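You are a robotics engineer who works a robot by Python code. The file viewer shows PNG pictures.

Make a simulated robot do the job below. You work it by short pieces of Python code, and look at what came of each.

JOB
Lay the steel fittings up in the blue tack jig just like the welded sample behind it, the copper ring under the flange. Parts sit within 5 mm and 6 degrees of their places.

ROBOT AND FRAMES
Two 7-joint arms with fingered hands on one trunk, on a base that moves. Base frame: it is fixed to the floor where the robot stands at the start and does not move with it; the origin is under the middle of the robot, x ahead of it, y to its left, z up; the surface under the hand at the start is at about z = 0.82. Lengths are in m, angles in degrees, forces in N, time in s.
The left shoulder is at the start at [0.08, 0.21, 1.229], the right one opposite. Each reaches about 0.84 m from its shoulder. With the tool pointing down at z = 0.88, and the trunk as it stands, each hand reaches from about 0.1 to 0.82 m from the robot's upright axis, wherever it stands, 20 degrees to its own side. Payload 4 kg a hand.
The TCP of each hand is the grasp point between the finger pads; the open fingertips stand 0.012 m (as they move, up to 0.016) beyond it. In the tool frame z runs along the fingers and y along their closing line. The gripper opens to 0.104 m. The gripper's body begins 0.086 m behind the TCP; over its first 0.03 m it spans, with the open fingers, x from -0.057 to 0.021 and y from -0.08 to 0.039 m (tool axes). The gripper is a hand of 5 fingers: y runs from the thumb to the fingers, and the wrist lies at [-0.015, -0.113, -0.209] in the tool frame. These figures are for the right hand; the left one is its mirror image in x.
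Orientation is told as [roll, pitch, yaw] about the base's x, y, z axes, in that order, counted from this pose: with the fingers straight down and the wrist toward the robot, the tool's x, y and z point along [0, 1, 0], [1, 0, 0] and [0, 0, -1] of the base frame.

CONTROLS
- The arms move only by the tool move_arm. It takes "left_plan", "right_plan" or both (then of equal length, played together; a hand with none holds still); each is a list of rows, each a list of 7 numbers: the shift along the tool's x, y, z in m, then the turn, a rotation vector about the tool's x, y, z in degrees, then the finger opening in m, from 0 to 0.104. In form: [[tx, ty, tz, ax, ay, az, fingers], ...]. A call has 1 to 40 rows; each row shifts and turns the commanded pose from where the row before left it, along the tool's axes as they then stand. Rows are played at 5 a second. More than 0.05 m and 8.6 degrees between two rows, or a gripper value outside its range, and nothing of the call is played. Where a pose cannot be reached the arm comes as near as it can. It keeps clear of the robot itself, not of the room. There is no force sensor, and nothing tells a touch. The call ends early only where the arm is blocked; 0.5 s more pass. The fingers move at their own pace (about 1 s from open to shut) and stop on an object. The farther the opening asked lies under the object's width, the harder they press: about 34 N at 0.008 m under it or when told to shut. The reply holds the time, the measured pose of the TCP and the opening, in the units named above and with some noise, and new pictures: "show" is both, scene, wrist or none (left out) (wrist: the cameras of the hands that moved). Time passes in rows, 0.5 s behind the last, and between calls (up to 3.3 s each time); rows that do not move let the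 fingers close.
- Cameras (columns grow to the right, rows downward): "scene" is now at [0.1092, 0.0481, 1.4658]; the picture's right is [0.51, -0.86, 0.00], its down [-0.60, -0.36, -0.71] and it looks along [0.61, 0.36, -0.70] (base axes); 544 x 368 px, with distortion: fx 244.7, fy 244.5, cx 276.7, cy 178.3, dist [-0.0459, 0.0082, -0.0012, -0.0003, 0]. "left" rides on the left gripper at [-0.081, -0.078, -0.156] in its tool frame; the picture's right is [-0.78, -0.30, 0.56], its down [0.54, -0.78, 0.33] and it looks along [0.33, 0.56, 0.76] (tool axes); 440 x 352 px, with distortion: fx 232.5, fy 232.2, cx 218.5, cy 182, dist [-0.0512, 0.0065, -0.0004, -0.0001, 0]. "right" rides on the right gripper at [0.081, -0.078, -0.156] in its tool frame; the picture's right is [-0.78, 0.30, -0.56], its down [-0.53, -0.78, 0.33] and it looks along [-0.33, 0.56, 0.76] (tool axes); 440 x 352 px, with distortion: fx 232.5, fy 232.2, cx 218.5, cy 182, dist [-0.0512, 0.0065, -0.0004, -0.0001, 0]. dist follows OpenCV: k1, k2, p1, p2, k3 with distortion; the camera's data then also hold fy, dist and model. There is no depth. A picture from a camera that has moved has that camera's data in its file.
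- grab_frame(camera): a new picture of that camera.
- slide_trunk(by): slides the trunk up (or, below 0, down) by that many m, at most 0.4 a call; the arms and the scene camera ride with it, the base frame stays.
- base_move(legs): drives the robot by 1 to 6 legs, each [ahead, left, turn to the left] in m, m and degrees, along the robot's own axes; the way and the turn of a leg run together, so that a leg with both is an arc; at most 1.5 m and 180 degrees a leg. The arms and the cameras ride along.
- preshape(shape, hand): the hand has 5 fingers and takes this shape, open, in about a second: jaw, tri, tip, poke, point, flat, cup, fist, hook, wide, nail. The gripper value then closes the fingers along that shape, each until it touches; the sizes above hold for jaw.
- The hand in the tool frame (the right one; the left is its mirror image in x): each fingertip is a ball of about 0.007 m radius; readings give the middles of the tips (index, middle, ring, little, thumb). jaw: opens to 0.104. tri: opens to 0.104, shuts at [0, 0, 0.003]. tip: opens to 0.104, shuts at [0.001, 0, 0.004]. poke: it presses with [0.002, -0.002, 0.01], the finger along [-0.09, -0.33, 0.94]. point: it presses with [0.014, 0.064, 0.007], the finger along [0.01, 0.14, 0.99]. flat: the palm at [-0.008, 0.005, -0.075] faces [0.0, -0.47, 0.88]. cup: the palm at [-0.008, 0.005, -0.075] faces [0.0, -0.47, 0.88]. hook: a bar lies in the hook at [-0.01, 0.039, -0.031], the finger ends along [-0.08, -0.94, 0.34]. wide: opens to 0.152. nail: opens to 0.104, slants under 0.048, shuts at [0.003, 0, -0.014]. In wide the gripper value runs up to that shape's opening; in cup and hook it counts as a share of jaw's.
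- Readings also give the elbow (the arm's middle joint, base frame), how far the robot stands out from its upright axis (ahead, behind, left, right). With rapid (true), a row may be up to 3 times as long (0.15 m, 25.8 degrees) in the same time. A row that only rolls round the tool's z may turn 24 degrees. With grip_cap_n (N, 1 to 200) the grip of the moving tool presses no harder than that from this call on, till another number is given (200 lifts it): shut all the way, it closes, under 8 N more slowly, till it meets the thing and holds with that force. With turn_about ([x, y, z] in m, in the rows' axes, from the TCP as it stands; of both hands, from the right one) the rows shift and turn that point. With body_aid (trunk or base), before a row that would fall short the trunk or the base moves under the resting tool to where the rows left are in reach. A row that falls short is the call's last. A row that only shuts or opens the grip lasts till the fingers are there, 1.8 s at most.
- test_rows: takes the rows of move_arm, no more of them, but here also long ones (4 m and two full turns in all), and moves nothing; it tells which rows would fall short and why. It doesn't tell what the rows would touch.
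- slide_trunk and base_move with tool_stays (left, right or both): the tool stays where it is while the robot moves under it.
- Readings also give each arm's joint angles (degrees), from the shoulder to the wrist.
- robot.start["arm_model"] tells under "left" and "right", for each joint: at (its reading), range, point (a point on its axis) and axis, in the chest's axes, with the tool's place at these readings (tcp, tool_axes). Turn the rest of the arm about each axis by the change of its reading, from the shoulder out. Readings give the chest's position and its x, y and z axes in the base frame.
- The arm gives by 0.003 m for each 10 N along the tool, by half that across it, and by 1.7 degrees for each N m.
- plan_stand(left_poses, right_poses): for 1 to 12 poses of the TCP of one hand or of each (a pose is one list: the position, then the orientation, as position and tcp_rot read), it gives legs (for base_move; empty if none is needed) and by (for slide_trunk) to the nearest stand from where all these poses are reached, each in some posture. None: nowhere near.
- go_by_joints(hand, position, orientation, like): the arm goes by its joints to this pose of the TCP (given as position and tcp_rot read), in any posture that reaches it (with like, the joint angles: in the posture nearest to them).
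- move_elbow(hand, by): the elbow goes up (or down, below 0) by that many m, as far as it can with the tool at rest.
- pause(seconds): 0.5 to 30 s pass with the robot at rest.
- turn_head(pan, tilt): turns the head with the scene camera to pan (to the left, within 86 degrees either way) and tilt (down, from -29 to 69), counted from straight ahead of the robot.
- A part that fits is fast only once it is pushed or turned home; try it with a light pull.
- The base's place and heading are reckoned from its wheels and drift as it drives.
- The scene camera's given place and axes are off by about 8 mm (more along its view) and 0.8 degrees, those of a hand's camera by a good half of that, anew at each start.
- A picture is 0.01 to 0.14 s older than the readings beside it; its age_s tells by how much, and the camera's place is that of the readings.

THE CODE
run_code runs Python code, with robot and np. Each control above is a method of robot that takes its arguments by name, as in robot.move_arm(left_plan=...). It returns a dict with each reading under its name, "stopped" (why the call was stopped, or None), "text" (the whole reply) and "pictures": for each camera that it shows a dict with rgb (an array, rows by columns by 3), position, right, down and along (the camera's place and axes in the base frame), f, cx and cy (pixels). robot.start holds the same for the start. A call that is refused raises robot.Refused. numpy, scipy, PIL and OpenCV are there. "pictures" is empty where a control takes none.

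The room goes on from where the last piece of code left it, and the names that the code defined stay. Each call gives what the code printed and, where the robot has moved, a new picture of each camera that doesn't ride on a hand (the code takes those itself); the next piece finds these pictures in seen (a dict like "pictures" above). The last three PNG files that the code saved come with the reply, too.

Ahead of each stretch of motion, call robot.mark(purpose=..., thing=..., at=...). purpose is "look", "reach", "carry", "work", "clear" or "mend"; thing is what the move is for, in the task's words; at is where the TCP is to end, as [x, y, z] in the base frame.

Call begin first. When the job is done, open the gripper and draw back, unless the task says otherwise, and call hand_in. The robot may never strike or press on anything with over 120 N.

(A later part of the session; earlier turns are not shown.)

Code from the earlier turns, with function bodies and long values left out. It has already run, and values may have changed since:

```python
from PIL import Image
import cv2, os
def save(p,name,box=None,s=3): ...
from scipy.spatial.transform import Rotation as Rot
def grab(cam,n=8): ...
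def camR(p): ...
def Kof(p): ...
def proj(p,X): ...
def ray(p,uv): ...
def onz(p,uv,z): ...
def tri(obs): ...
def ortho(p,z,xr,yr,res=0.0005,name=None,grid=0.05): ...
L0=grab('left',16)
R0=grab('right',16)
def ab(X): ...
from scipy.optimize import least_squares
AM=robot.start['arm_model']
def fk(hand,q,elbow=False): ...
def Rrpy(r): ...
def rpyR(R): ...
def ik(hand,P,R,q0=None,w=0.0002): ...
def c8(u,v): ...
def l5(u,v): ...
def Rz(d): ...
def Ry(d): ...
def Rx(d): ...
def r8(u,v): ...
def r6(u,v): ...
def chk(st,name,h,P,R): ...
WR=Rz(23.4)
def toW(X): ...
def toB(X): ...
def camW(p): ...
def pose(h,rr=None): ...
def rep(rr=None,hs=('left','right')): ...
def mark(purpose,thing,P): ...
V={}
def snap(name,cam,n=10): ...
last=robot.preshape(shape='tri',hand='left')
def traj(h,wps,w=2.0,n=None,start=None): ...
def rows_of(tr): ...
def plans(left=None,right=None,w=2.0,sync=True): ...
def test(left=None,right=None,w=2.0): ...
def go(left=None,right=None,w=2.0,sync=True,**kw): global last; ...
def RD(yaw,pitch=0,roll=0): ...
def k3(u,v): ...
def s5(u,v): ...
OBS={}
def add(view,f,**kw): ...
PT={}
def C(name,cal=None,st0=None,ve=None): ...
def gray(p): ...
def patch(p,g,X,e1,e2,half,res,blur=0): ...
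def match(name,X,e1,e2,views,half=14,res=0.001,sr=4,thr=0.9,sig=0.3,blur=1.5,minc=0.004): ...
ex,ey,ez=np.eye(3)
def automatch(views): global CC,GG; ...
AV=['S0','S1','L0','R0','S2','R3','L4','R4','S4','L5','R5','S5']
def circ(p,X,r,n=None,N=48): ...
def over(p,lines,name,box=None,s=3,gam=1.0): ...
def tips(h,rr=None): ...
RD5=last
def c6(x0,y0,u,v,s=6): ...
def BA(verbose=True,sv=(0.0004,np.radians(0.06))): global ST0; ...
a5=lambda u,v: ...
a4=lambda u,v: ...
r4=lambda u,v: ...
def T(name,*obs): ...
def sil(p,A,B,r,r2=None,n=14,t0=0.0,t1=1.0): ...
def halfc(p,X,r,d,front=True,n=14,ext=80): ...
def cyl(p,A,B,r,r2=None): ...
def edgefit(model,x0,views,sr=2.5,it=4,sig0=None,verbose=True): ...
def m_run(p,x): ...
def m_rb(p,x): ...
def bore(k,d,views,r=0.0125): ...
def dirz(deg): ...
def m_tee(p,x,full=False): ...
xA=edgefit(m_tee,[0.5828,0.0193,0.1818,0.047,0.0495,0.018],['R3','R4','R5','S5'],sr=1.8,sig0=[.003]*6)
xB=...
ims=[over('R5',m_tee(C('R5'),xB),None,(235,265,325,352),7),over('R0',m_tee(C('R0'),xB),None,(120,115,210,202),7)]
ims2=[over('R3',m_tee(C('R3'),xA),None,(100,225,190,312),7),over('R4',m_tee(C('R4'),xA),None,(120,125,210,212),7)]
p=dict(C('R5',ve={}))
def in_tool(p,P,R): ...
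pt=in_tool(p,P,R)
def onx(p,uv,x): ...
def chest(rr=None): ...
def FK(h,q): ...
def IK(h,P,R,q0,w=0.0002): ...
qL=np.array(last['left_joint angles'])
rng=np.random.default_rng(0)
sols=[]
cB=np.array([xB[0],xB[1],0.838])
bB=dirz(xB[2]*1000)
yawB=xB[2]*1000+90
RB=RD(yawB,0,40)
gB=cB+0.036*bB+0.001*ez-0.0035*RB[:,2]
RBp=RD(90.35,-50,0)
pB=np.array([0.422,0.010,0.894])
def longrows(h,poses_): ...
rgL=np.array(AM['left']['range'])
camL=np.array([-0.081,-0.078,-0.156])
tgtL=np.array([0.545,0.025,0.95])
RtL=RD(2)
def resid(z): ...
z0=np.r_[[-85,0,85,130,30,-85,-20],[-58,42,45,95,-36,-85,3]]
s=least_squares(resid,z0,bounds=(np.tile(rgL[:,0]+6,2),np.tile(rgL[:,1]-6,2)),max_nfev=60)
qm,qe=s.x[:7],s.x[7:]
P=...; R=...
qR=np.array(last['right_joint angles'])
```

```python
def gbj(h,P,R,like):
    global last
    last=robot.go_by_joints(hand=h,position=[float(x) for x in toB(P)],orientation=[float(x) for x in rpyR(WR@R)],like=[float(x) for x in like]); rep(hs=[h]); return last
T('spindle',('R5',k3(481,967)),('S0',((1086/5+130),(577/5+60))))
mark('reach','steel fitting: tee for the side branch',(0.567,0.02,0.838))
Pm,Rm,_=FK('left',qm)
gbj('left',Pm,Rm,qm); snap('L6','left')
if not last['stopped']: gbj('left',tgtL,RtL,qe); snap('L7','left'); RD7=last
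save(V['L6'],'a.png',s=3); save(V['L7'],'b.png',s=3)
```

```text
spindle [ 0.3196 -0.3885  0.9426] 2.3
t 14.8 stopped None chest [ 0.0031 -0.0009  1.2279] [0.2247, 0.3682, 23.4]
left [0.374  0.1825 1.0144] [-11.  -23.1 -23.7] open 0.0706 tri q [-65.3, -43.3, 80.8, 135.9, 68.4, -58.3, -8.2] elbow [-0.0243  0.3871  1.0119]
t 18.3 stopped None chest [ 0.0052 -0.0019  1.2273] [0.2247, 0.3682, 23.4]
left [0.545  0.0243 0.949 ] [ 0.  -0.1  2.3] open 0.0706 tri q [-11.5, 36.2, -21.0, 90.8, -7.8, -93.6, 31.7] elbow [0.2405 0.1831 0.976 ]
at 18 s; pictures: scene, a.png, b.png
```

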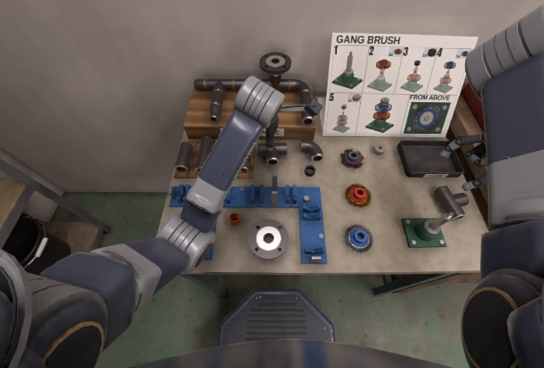

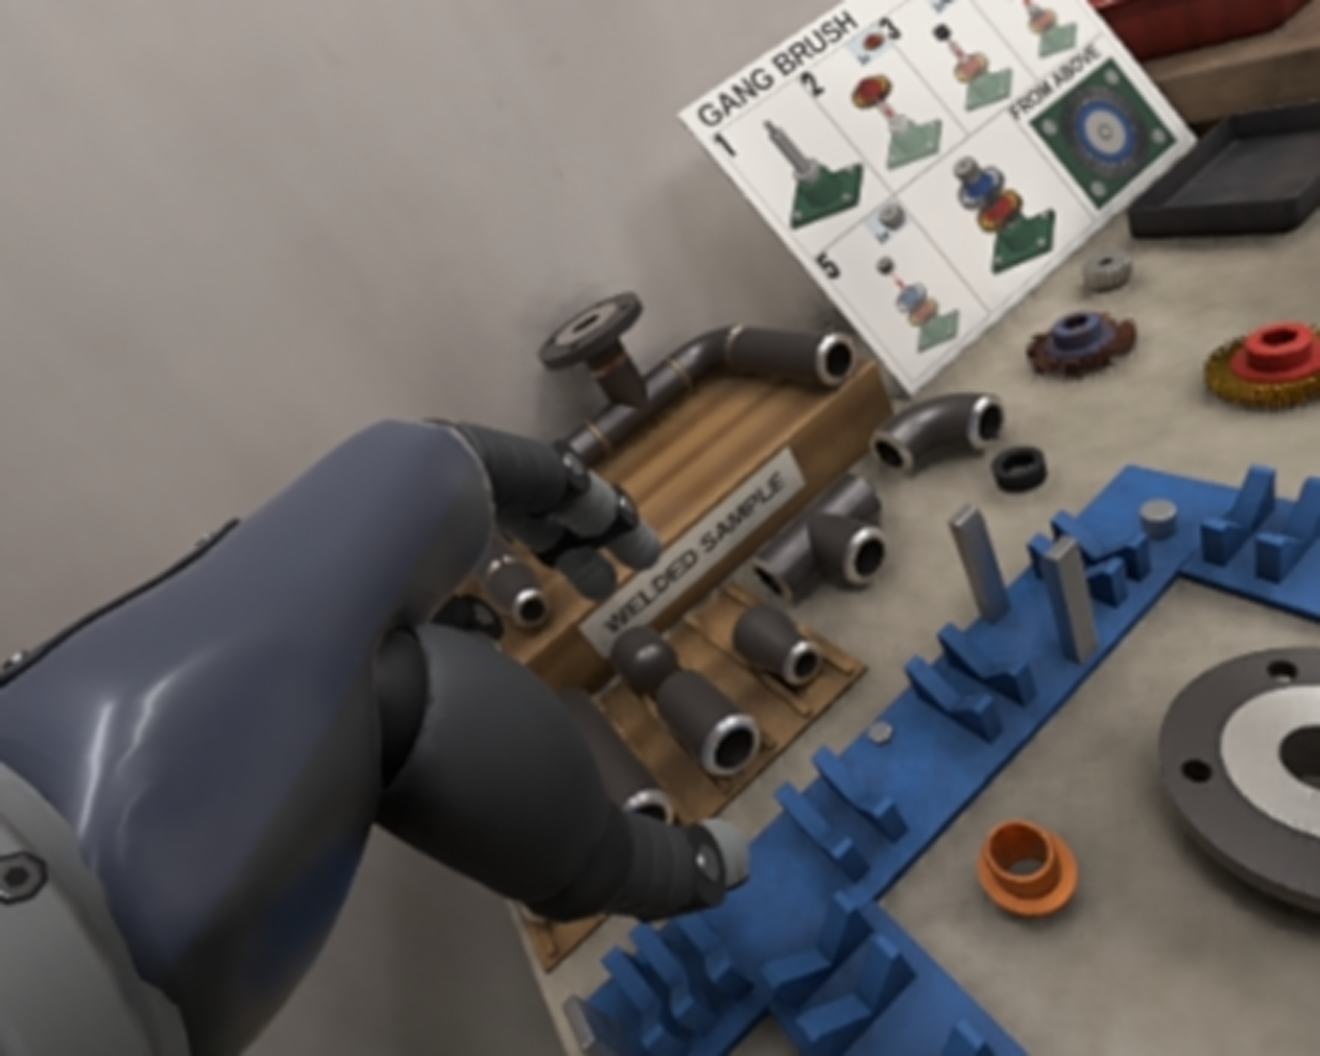

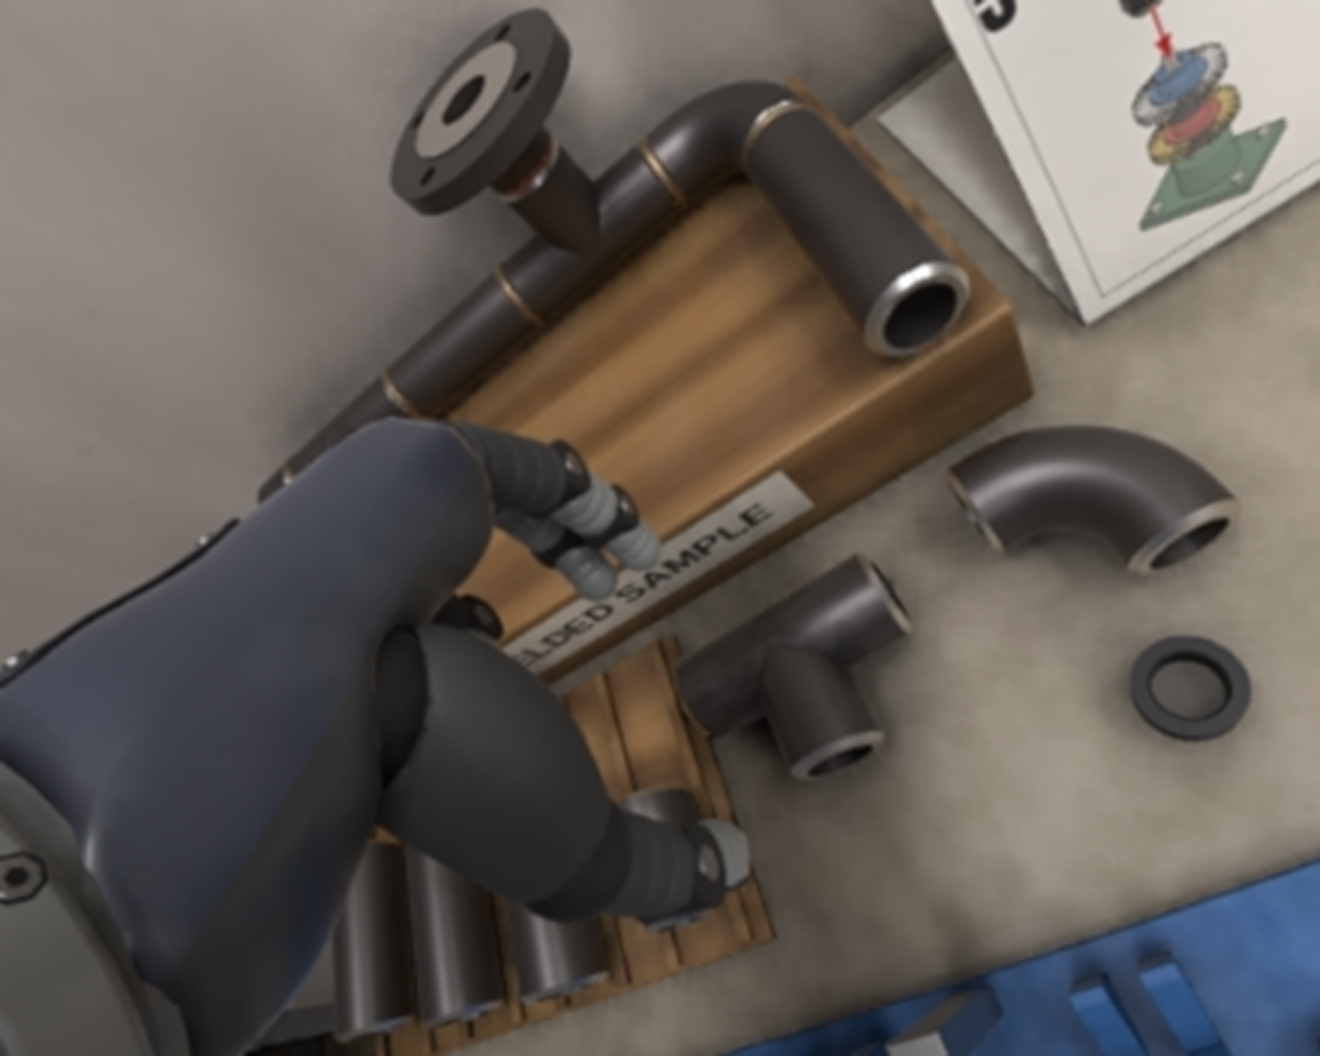

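```python
add('L6',k3,hexM=(879,733),pin=(1158,511),fFL=(1196,770),fFR=(1282,671),RRf=(1129,465),inR=(1182,569),inL=(878,903),pTL=(679,112),pBL=(911,395),sf=(588,325))
add('L7',k3,sf=(464,99),pBL=(1087,321))
AV+=['L6','L7']; automatch(AV)
def clean():
    for k in [k for k in PT if k[0]=='T' and abs(PT[k][2]-0.82)>0.008]:
        for kk in [kk for kk in OBS if kk[1]==k]: del OBS[kk]
        del PT[k]
BA(False); clean(); BA()
for k in ['hexL','hexM','hexR','pin','fc','sf','RRf','inR','inL']: print(k,PT[k])
xA=edgefit(m_tee,xA,['R3','R4','R5','L6','L7'],sr=1.8,sig0=[.003]*6)
edgefit(m_tee,xA,['L7'],sr=1.8,sig0=[.003]*3+[.0003]*3)
JA=0.35
def J(s,t=0,z=0): # jig frame: s along the run from the posts, t ahead of the run
    return np.array([JX,JY,z])+Rz(JA)@np.array([t,s,0])
JX,JY=0.422,0.010
def vblock(c,along,zb=0.8325,zt=0.8525,hw=0.0225,th=0.009):
    a=np.array(along,float); w=np.cross(ez,a); c=np.array([c[0],c[1],0]); k=zt-zb
    prof=[(-hw,0.824),(-hw,zt),(-k,zt),(0,zb),(k,zt),(hw,zt),(hw,0.824)]
    return [np.array([c+sg*th/2*a+u*w+z*ez for u,z in prof]) for sg in(1,-1)]
L=[]
for y in (0.1607,0.138,0.072,0.048,-0.027,-0.046): L+=vblock(J(y-JY),ey)
for x in (0.380,0.357): L+=vblock((x,-0.089),ex)
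for x in (0.384,0.3605): L+=vblock((x,0.197),ex)
over('L6',L,'a.png',(250,145,440,345),7,0.8)
over('R4',L,'b.png',(0,160,190,320),7,0.8)
```

```text
77 68
scene [-6.2  3.1  1.1] [-0.59  0.13 -0.49] sd [0.9 1.2 1. ] [0.09 0.07 0.06]
left [ 1.8 -0.7  3.8] [ 0.22  0.26 -0.27] sd [0.5 0.5 0.7] [0.07 0.07 0.07]
right [-1.9 -1.6 -8. ] [-0.08 -0.04 -0.05] sd [0.6 0.6 0.8] [0.07 0.08 0.07]
tips [ 0.1  0.8  1.5  1.9  0.4 -0.7  0.4 -0.5]
scene [-6.2  3.1  1.1] [-0.59  0.13 -0.49] sd [0.9 1.2 1. ] [0.09 0.07 0.06]
left [ 1.8 -0.7  3.8] [ 0.22  0.26 -0.27] sd [0.5 0.5 0.7] [0.07 0.07 0.07]
right [-1.9 -1.6 -8. ] [-0.08 -0.04 -0.05] sd [0.6 0.6 0.8] [0.07 0.08 0.07]
tips [ 0.1  0.8  1.5  1.9  0.4 -0.7  0.4 -0.5]
L0 29 med 0.16 max 0.86 T0_13 [ 0.2 -0.   0.1] [-0.02 -0.04  0.03]
L4 72 med 0.10 max 1.50 T3_27 [-0.2 -0.1  0.1] [-0.01  0.02 -0.02]
L5 86 med 0.08 max 0.75 T3_27 [-0.2 -0.2 -0. ] [ 0.01  0.04 -0.05]
L6 35 med 0.12 max 50.64 inL [ 0.4  0.4 -0.2] [ 0.09 -0.02  0.05]
L7 6 med 0.19 max 0.33 sf [-0.  -0.2  0.3] [-0.03 -0.02  0.  ]
R0 60 med 0.11 max 0.79 T5_4 [-0.2  0.   0.1] [-0.01  0.02  0.02]
R2 2 med 0.57 max 0.64 hexM [-0.   0.3 -0. ] [0.04 0.01 0.01]
R3 7 med 0.20 max 0.56 T9_15 [-0.1 -0.1  0. ] [-0.02  0.01 -0.02]
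R4 40 med 0.10 max 1.38 T9_16 [ 0.3  0.2 -0.8] [ 0.    0.05 -0.01]
R5 75 med 0.07 max 0.81 RBnr [-0.1 -0.3  0.5] [-0.01 -0.05 -0.01]
S0 123 med 0.12 max 0.59 LBnr [-0.  -0.1 -0.1] [ 0.    0.04 -0.05]
S1 92 med 0.10 max 0.60 T1_7 [ 0.   0.1 -0. ] [0.01 0.01 0.03]
S2 115 med 0.08 max 1.25 T0_22 [0.2 0.3 0. ] [ 0.01 -0.02  0.05]
S4 60 med 0.05 max 0.72 P0_6 [0.  0.1 0. ] [ 0.   -0.01  0.02]
S5 131 med 0.09 max 0.65 T10_2 [-0.1 -0.3  0.1] [-0.01 -0.01 -0.05]
hexL [0.2835 0.2186 0.8306]
hexM [0.4436 0.1034 0.8304]
hexR [ 0.3082 -0.1118  0.8295]
pin [ 0.4114 -0.0781  0.8405]
fc [0.2928 0.0227 0.8555]
sf [0.8098 0.0117 0.9888]
RRf [ 0.4545 -0.1204  0.8242]
inR [ 0.3892 -0.0573  0.8257]
inL [0.3875 0.2289 0.8241]
[0.5828 0.0197 0.1822 0.0477 0.0499 0.0185] mad 0.28
[0.5821 0.0203 0.1829 0.0493 0.0496 0.0184] mad 0.13
at 18 s; pictures: a.png, b.png
```

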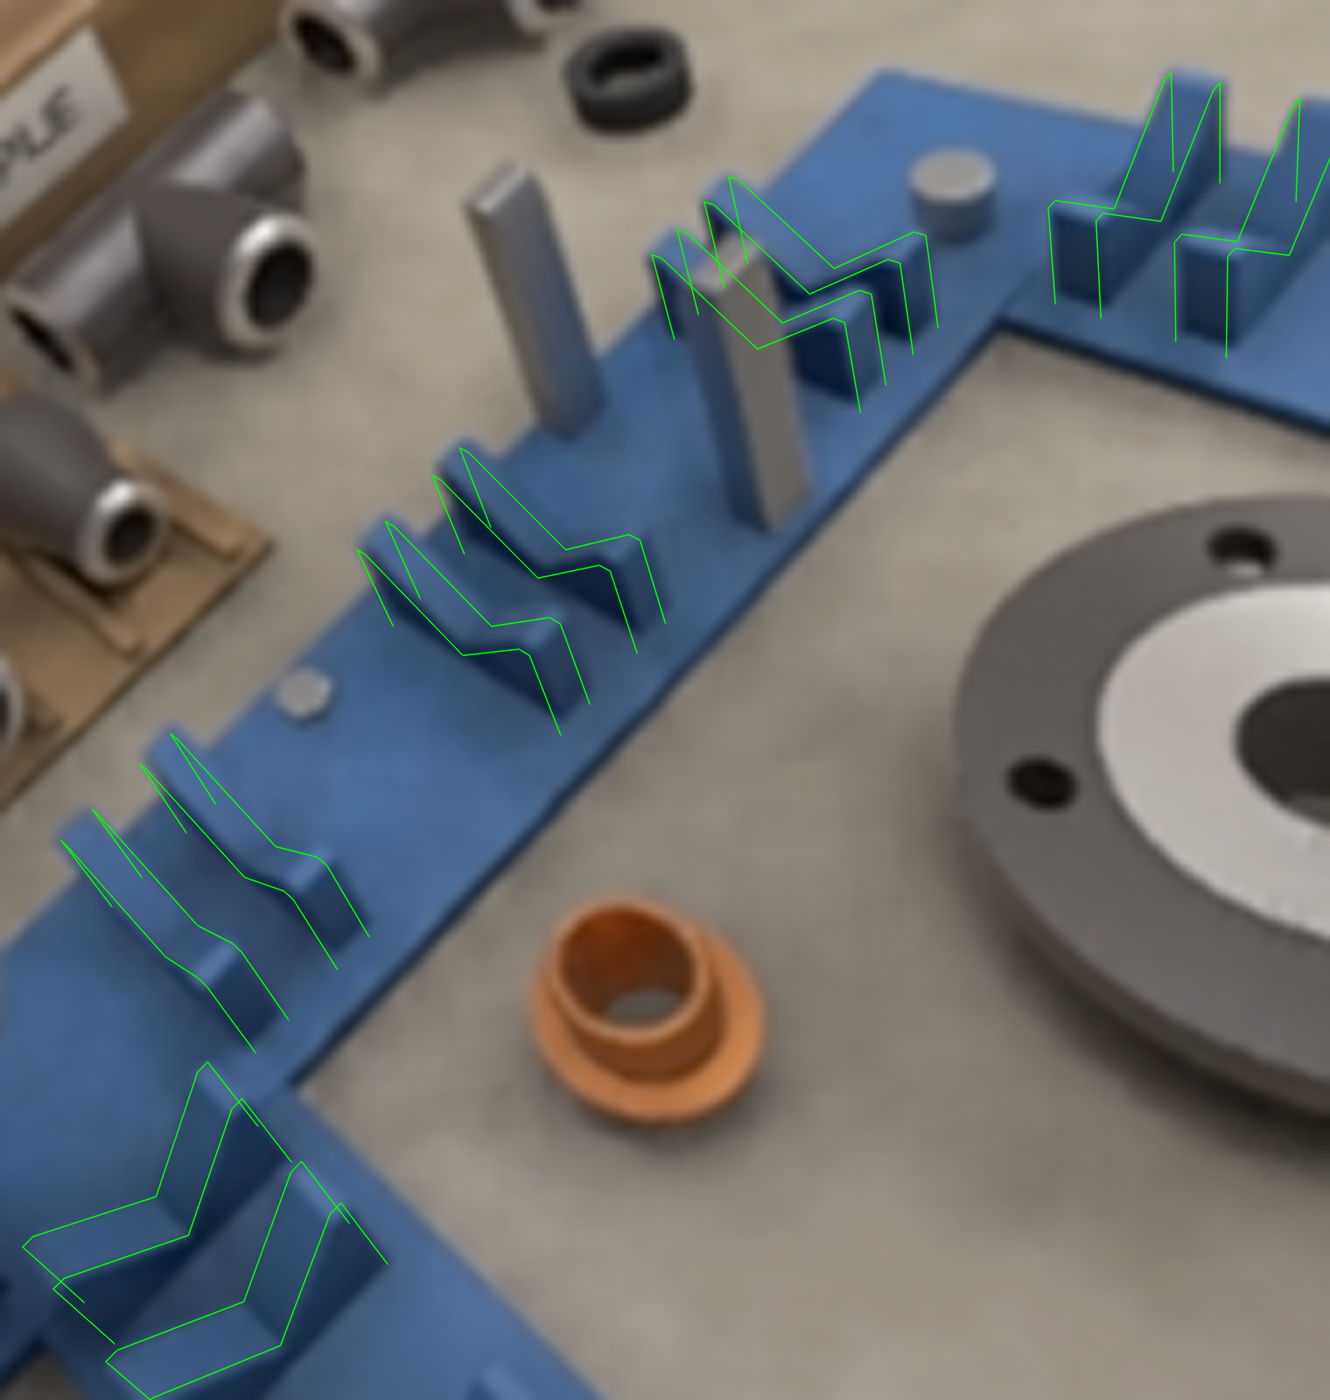

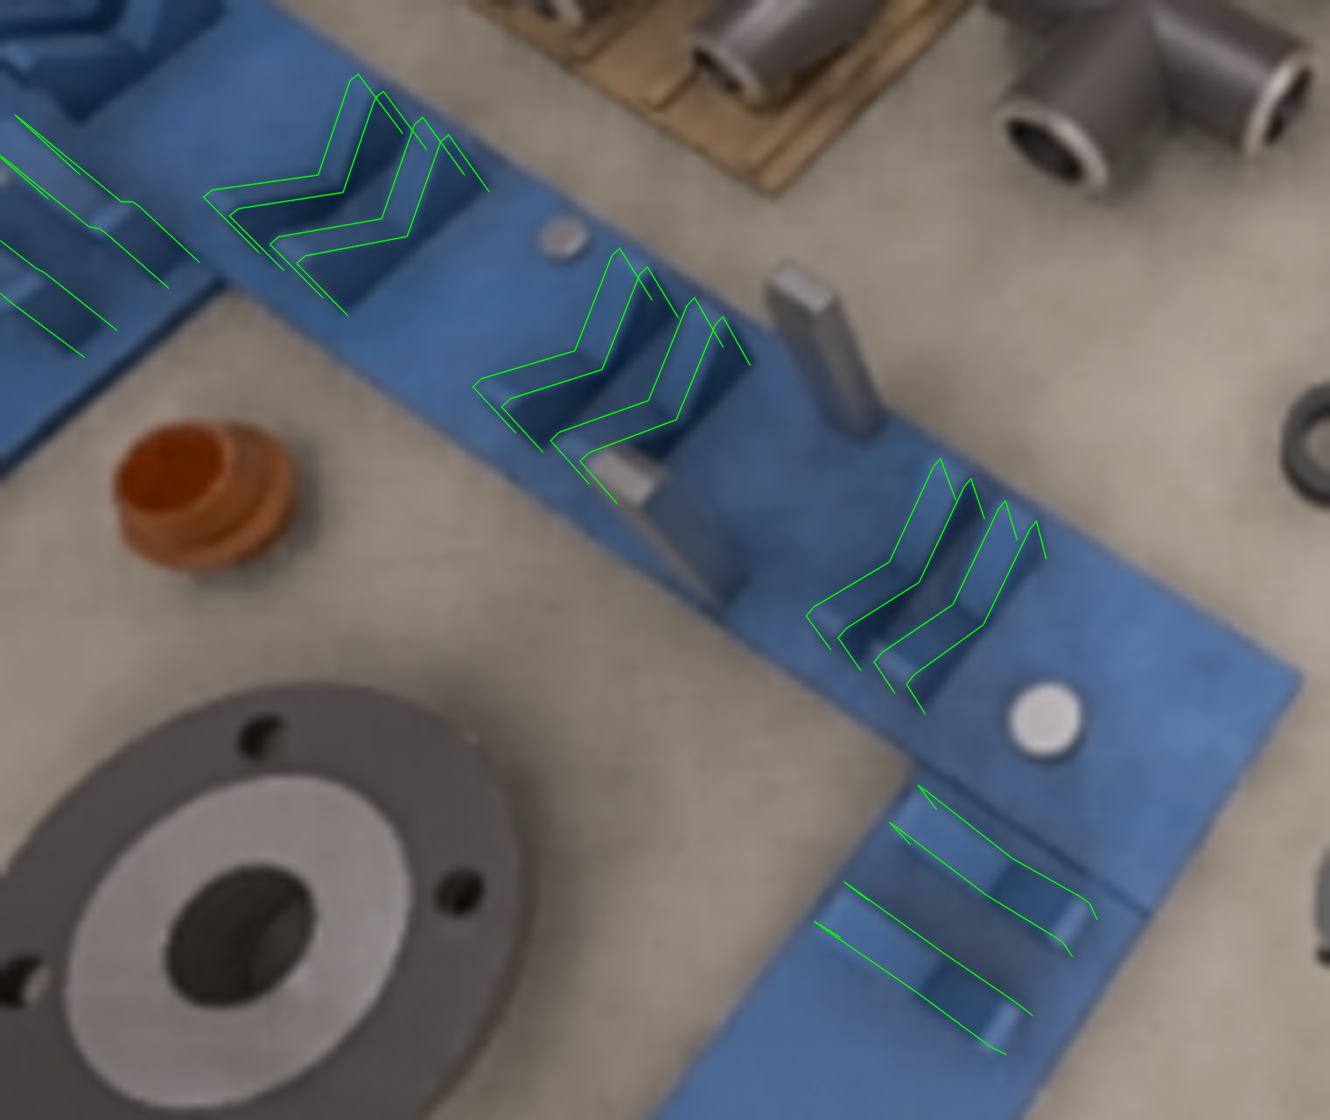

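```python
del OBS[('L6','inL')]
def l6(u,v): return c6(250,145,u,v,7)
def r47(u,v): return c6(0,160,u,v,7)
rt=T('ringtop',('L6',l6(629,970)),('L5',a5(302,73)),('R4',r47(176,468)))
def m_top(p,x): return [circ(p,x[:3],x[3],ez,N=24)]
x1=edgefit(m_top,[*rt,0.009],['L6','L5','R4','L4'],sr=1.5,sig0=[.003]*4)
def m_col(p,x): return [halfc(p,x[:3],x[3],ez,ext=110,n=24)]
x2=edgefit(m_col,[x1[0],x1[1],0.826,0.017],['L6','L5','R4','L4'],sr=2.5,sig0=[.001,.001,.005,.003])
ims=[]
for v in ['L6','L5','R4','L4']:
    p=C(v); u=np.round(proj(p,[x1[0],x1[1],0.833])).astype(int); b=(u[0]-24,u[1]-24,u[0]+24,u[1]+24)
    ims.append(np.vstack([over(v,[],None,b,7,0.8),over(v,m_top(p,x1)+m_col(p,x2)+[circ(p,[x1[0],x1[1],0.82],x1[3],ez)],None,b,7,0.8)]))
Image.fromarray(np.hstack(ims)).save('a.png')
def m_fl(p,x): return [halfc(p,np.array([x[0],x[1],x[2]]),-x[3],ez,ext=85,n=24),halfc(p,np.array([x[0],x[1],x[4]]),x[3],ez,ext=70,n=24),circ(p,np.array([x[0],x[1],x[5]]),x[6],ez,N=24)]
xf=edgefit(m_fl,[0.2928,0.0227,0.854,0.049,0.843,0.8555,0.012],['L6','L5','R4','L4','S5'],sr=2.5,sig0=[.002,.002,.001,.003,.004,.002,.002])
save(V['L7'],'b.png',(120,0,210,90),12)
def m_elb(p,x):
    c=np.array([x[0],x[1],0.838]); a=x[2]*1000; Rr=x[3]; L=[]
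    th=np.linspace(a-80,a-10,14); cen=np.array([c+Rr*dirz(t) for t in th]); tan=np.array([dirz(t+90) for t in th])
    v=p['position']-cen; v-=tan*(v*tan).sum(1,keepdims=True); D=np.linalg.norm(v,axis=1,keepdims=True); v/=D; w=np.cross(tan,v); cc=x[4]/D
    L+=[cen+x[4]*(cc*v+sg*np.sqrt(1-cc*cc)*w) for sg in(1,-1)]
    for t,d in((a,dirz(a+90)),(a-90,dirz(a-180))):
        X=c+Rr*dirz(t)
        L.append(circ(p,X,0.012,d,N=13) if d@(p['position']-X)/np.linalg.norm(p['position']-X)>0.2 else halfc(p,X-0.003*d,x[4],d,ext=55,n=14))
    return L
xe=edgefit(m_elb,[0.5473,-0.0695,0.0014,0.0498,0.018],['L7','R4','R5','L6'],sr=1.8,sig0=[.003]*5)
over('L7',m_elb(C('L7'),xe)+m_tee(C('L7'),xA),'c.png',(215,130,430,270),6)
def m_pipe(p,x):
    A=np.array([x[0],x[1],0.8437]);B=np.array([x[2],x[3],0.8437]); d=(B-A)/np.linalg.norm(B-A); L=sil(p,A,B,x[4],n=10,t0=0.15,t1=0.85)
    for X,s_ in((A,-d),(B,d)):
        L.append(circ(p,X,0.012,s_,N=13) if s_@(p['position']-X)/np.linalg.norm(p['position']-X)>0.2 else halfc(p,X-0.003*s_,x[4],s_,ext=55,n=14))
    return L
xs=edgefit(m_pipe,[0.4903,0.1634,0.553,0.1637,0.018],['R3','R4','L6'],sr=1.8,sig0=[.003]*5)
xlong=edgefit(m_pipe,[0.4939,0.2252,0.619,0.226,0.018],['R3','R4','S4','R5'],sr=1.8,sig0=[.003]*5)
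xm=edgefit(m_pipe,[0.5003,0.2873,0.590,0.288,0.018],['L5','R4','S4','R5'],sr=1.8,sig0=[.003]*5)
print(xs[2]-xs[0],xlong[2]-xlong[0],xm[2]-xm[0])
```

```text
ringtop [0.3494 0.1143 0.8502] 0.5
[0.3491 0.1144 0.852  0.01  ] mad 0.21
[0.3492 0.1142 0.8348 0.0178] mad 0.16
[0.2933 0.0229 0.8544 0.0493 0.8423 0.8552 0.0125] mad 0.16
[ 0.5476 -0.0688  0.0009  0.0511  0.0202] mad 0.23
[0.4902 0.1623 0.5511 0.1621 0.0185] mad 0.21
[0.4935 0.2243 0.6149 0.2244 0.0188] mad 0.24
[0.5001 0.2866 0.5905 0.2873 0.0182] mad 0.20
0.06080781994726936 0.1214490890667409 0.09044398694064493
at 18 s; pictures: a.png, b.png, c.png
```

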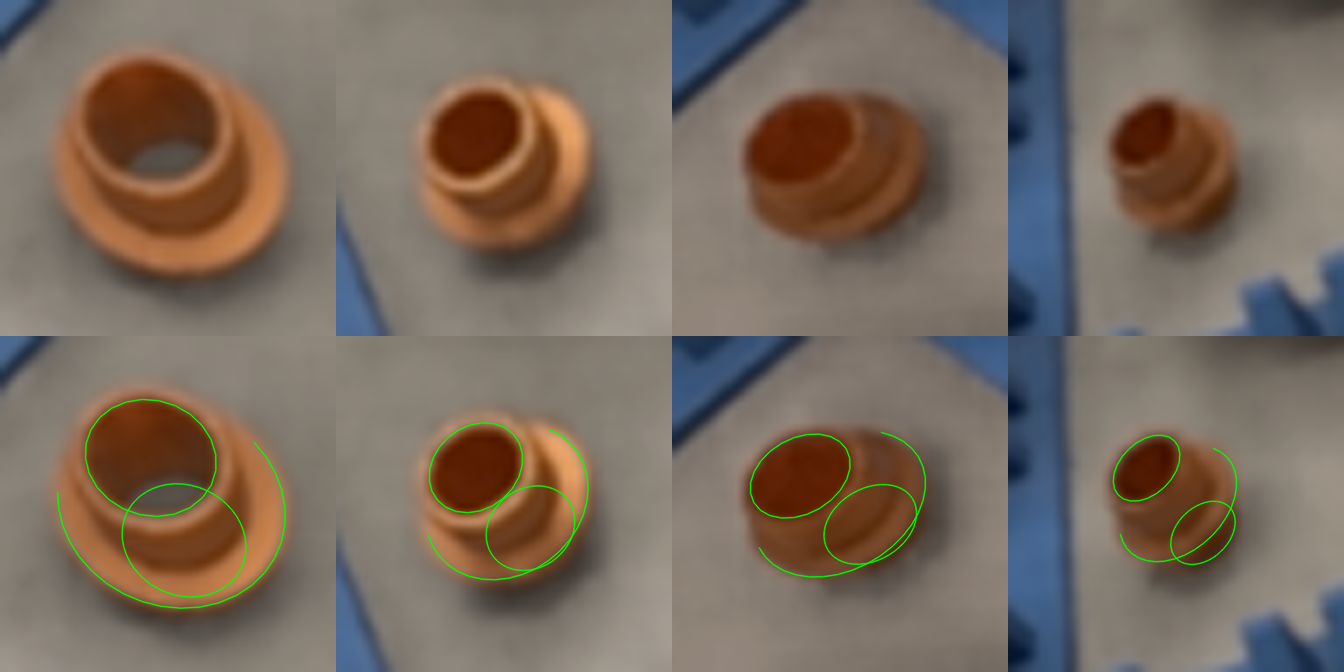

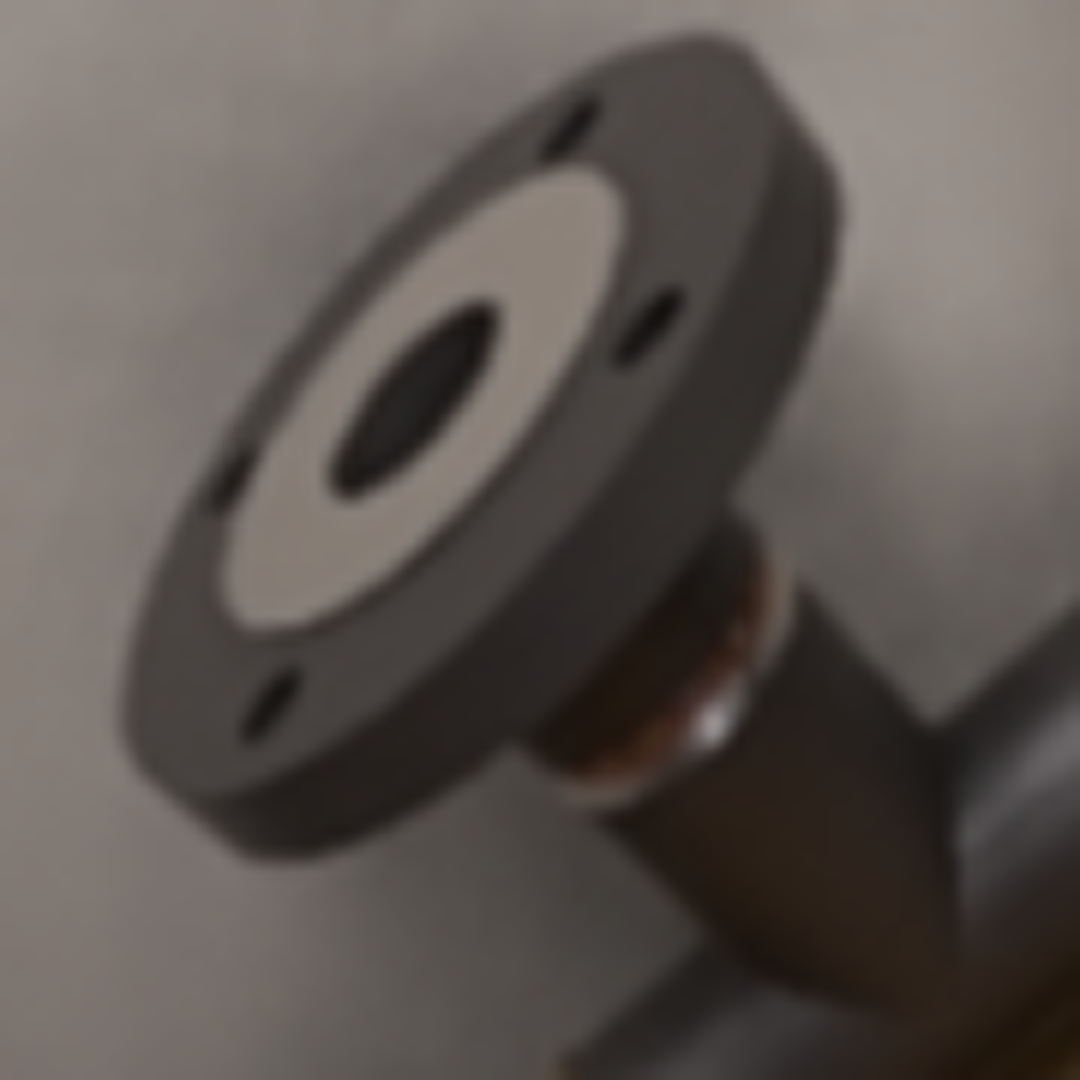

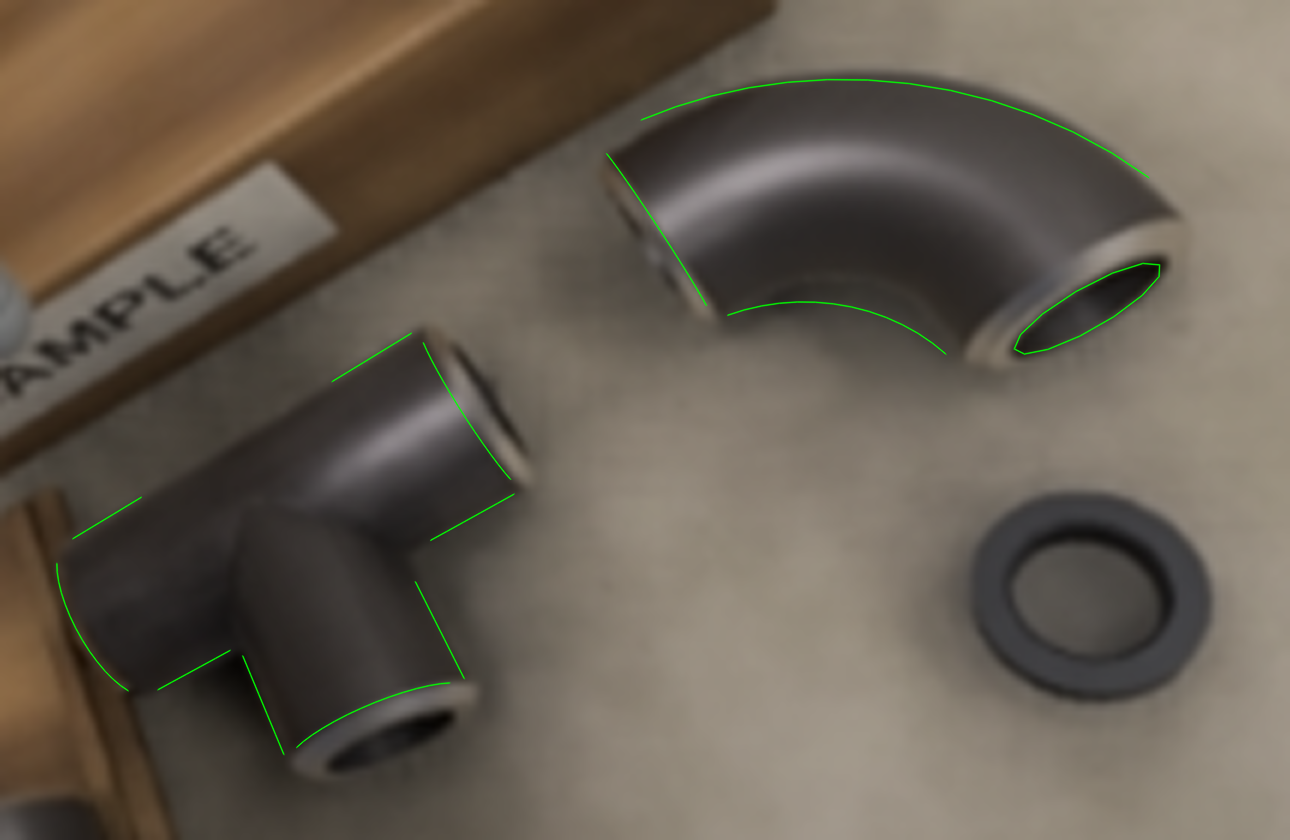

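```python
print('board',T('b',('L7',k3(1010,303)),('R5',k3(482,315)),('L6',k3(872,360))),onz(C('L7'),k3(1032,395),0.82))
cA=np.array([xA[0],xA[1],0.838]); bA=dirz(xA[2]*1000); yawA=xA[2]*1000-180
gA=cA+0.0165*bA+0.0005*ez; RA=RD(yawA)
RB=RD(yawB,0,37); gB=cB+0.036*bB+0.001*ez-0.0035*RB[:,2]
lw=[(gA+[0,0,0.05],RA,0.079,0.03),(gA,RA,0.079,0.014)]
rw=[(gB+[0,0.005,0.065],RB,0.052,0.03)]
def safe(left=None,right=None,w=2.0,sync=True):
    pl,N=plans(left,right,w,sync); t=robot.test_rows(**{k:v[:40] for k,v in pl.items()})['text']
    if 'every row is in reach' not in t: print('NOT RUN:',t); return False
    return True
def run(left=None,right=None,w=2.0,sync=True,**kw):
    if not safe(left,right,w,sync): raise RuntimeError('out of reach')
    r=go(left,right,w,sync,**kw)
    for h,x in(('left',left),('right',right)):
        if x and x[-1][0] is not None: print(h,'err',np.round((pose(h)[0]-x[-1][0])*1e3,1))
    if r['stopped']: raise RuntimeError(r['stopped'])
    return r
mark('reach','steel fittings: the two tees',gA)
run(lw,rw)
snap('L8','left'); snap('R8','right'); RD8=last
over('L8',m_tee(C('L8'),xA),'a.png',(130,120,330,330),5,0.7); over('R8',m_tee(C('R8'),xB),'b.png',(110,120,330,340),5,0.7)
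```

```text
b [ 0.6426 -0.119   0.8753] 1.5
board [ 0.6426 -0.119   0.8753] [ 0.6373 -0.1152  0.82  ]
t 20.9 stopped None chest [ 0.0048 -0.0037  1.226 ] [0.2247, 0.3682, 23.4]
left [0.5669 0.0195 0.8405] [0.1 0.3 1.7] open 0.076 tri q [-11.3, 29.7, -21.6, 76.7, -10.0, -73.8, 34.9] elbow [0.2121 0.1877 0.9581]
right [ 0.411  -0.5078  0.9076] [37.4 -0.1 13. ] open 0.0504 tri q [42.1, 83.6, 121.0, 43.7, -74.7, -102.4, -87.7] elbow [ 0.3157 -0.3981  1.2019]
left err [0.5 0.4 2. ]
right err [0.  2.9 0.8]
at 21 s; pictures: scene, a.png, b.png
```

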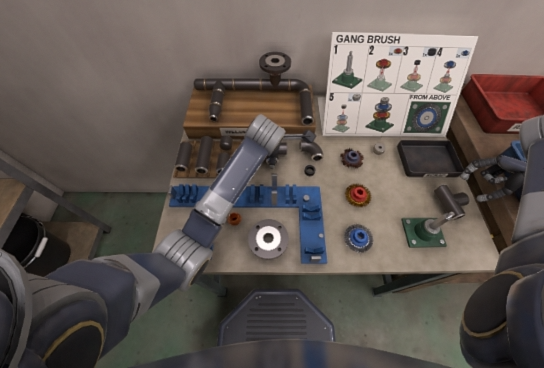

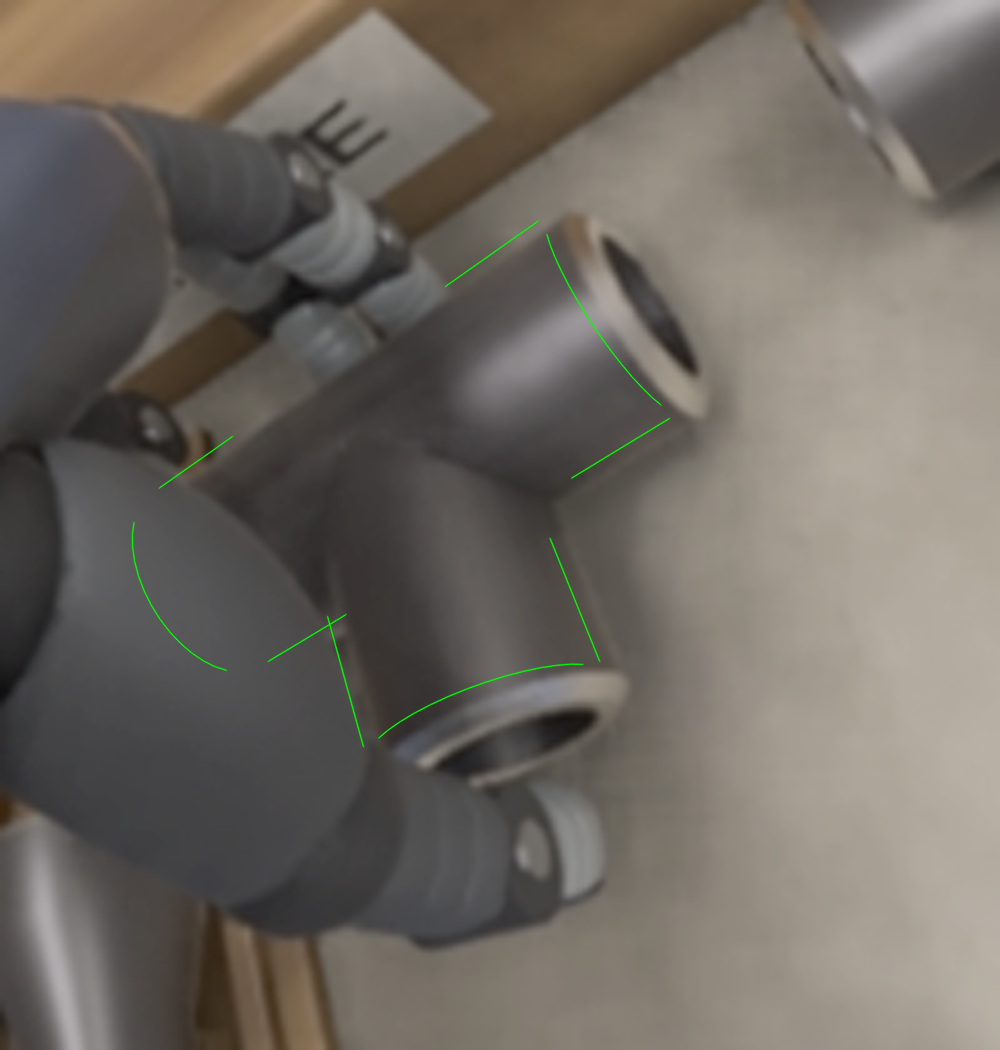

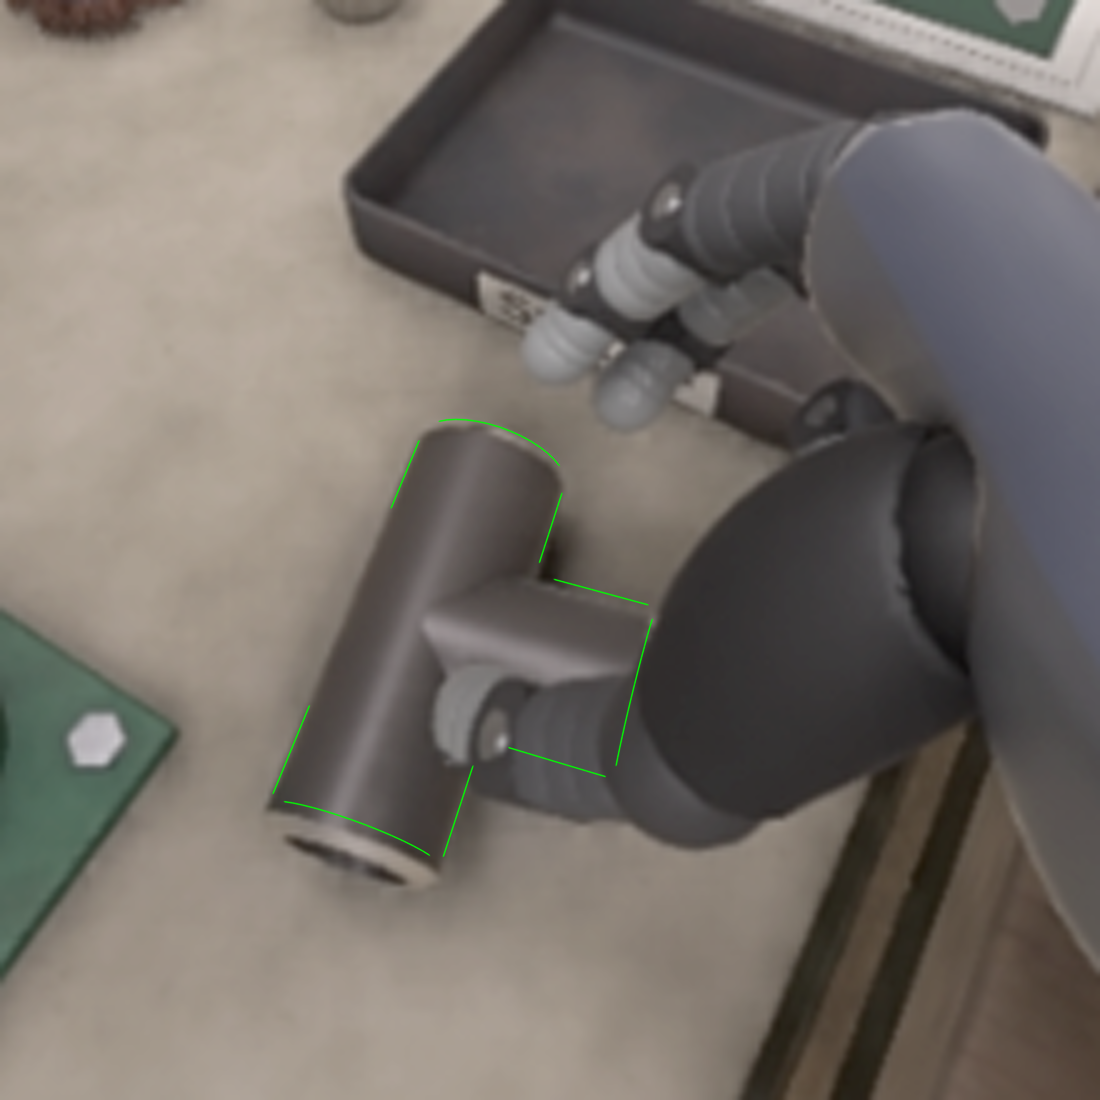

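```python
MT={}
for h,v in(('left','L5'),('right','R5')):
    P,R=pose(h,RD5); MT[h]=(R.T@(V[v]['position']-P),R.T@camR(V[v])); print(MT[h])
def mount(h):
    s=1 if h=='right' else -1
    return np.array([0.081*s,-0.078,-0.156])
def tool_of(v):
    h=V[v]['cam']; t,Q=MT[h]; R=camR(V[v])@Q.T; return V[v]['position']-R@t,R
print(tool_of('L8')[0],rpyR(tool_of('L8')[1]),tool_of('R8')[0],rpyR(tool_of('R8')[1]))
snap('L8','left',16); snap('R8','right',16); snap('S8','scene',16)
print(tool_of('L8')[0],rpyR(tool_of('L8')[1]),tool_of('R8')[0],rpyR(tool_of('R8')[1]))
r=robot.grab_frame(camera='left'); print(r['text'],r['taken'])
print(np.std([robot.grab_frame(camera='left')['pictures']['left']['position'] for i in range(10)],0))
over('L8',m_tee(C('L8'),xA)+m_elb(C('L8'),xe)+[[PT[k]] for k in PT if k[0]=='T'],'a.png',s=3,gam=0.7)
```

```text
(array([-0.0813, -0.0765, -0.1561]), array([[-0.7767,  0.5328,  0.3359],
       [-0.2932, -0.7779,  0.5558],
       [ 0.5575,  0.3332,  0.7604]]))
(array([ 0.0803, -0.0773, -0.1537]), array([[-0.7763, -0.5341, -0.3349],
       [ 0.294 , -0.7767,  0.5571],
       [-0.5576,  0.334 ,  0.76  ]]))
[0.5643 0.0174 0.8385] [0.0874 0.3448 1.496 ] [ 0.4099 -0.5075  0.9087] [37.1994 -0.0099 13.0705]
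[0.5643 0.0174 0.8385] [0.0874 0.3448 1.496 ] [ 0.4099 -0.5075  0.9087] [37.1994 -0.0099 13.0705]
taken 
[0. 0. 0.]
at 21 s; pictures: a.png
```

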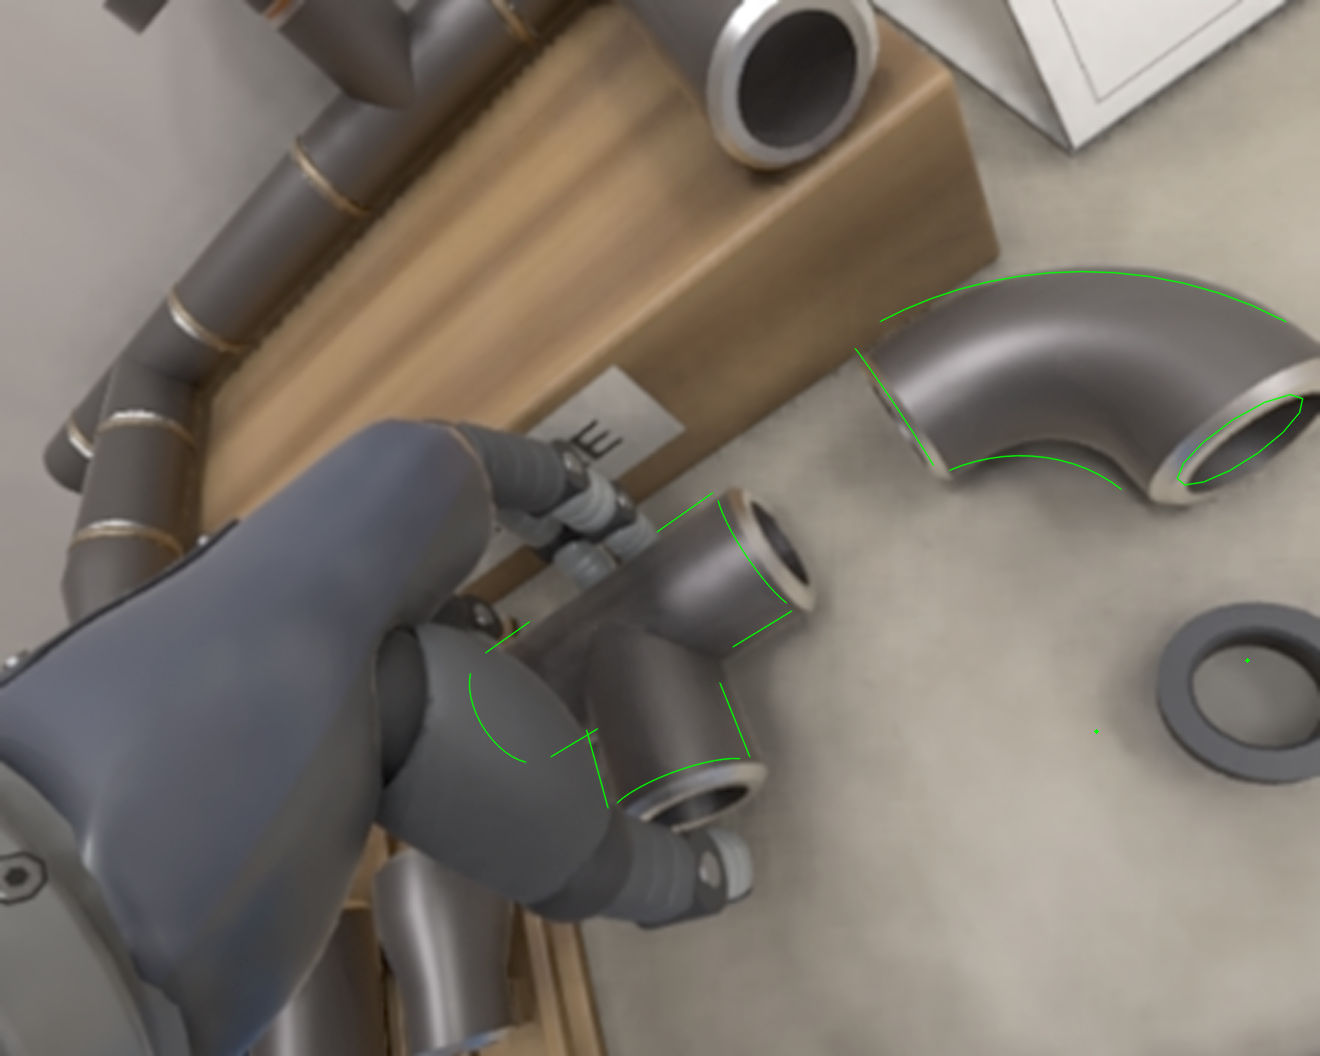

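```python
P0_,R0_=np.array(robot.start['left_position']),Rrpy(robot.start['left_tcp_rot']); print(R0_.T@(L0['position']-P0_), L0['age_s'])
P0_,R0_=np.array(robot.start['right_position']),Rrpy(robot.start['right_tcp_rot']); print(R0_.T@(R0['position']-P0_), R0['age_s'])
for h,v,rr in(('left','L7',RD7),('left','L8',RD8),('right','R8',RD8)):
    P,R=pose(h,rr); print(v,R.T@(V[v]['position']-P),V[v]['age_s'])
old=dict(V['L8'])
last=robot.pause(seconds=0.5); rep()
snap('L8','left',16); snap('R8','right',16); snap('S8','scene',16)
for h,v in(('left','L8'),('right','R8')):
    P,R=pose(h); print(v,R.T@(V[v]['position']-P),V[v]['age_s'])
print(V['L8']['position']-old['position'], cv2.phaseCorrelate(gray(old)[20:200,260:430].copy(),gray(V['L8'])[20:200,260:430].copy()))
over('L8',m_tee(C('L8'),xA)+m_elb(C('L8'),xe),'a.png',s=3,gam=0.7)
```

```text
[-0.0815 -0.0774 -0.1564] 0.111
[ 0.0824 -0.0769 -0.1546] 0.129
L7 [-0.081  -0.0769 -0.1554] 0.107
L8 [-0.083  -0.0793 -0.1542] 0.127
R8 [ 0.082  -0.078  -0.1541] 0.111
t 21.4 stopped None chest [ 0.0047 -0.0035  1.226 ] [0.2247, 0.3682, 23.4]
left [0.5671 0.0199 0.8407] [0.1 0.3 1.8] open 0.0764 tri q [-11.2, 29.7, -21.6, 76.8, -10.0, -73.8, 35.0] elbow [0.2121 0.1877 0.9581]
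right [ 0.4109 -0.5078  0.9077] [37.4 -0.1 13. ] open 0.0504 tri q [42.1, 83.6, 121.0, 43.6, -74.8, -102.4, -87.7] elbow [ 0.3157 -0.3981  1.2019]
L8 [-0.083  -0.0797 -0.1541] 0.102
R8 [ 0.0819 -0.0779 -0.1542] 0.119
[0.     0.0003 0.0001] ((0.9309914308167322, 0.41618657293236083), 0.9887469067985629)
at 21 s; pictures: scene, a.png
```

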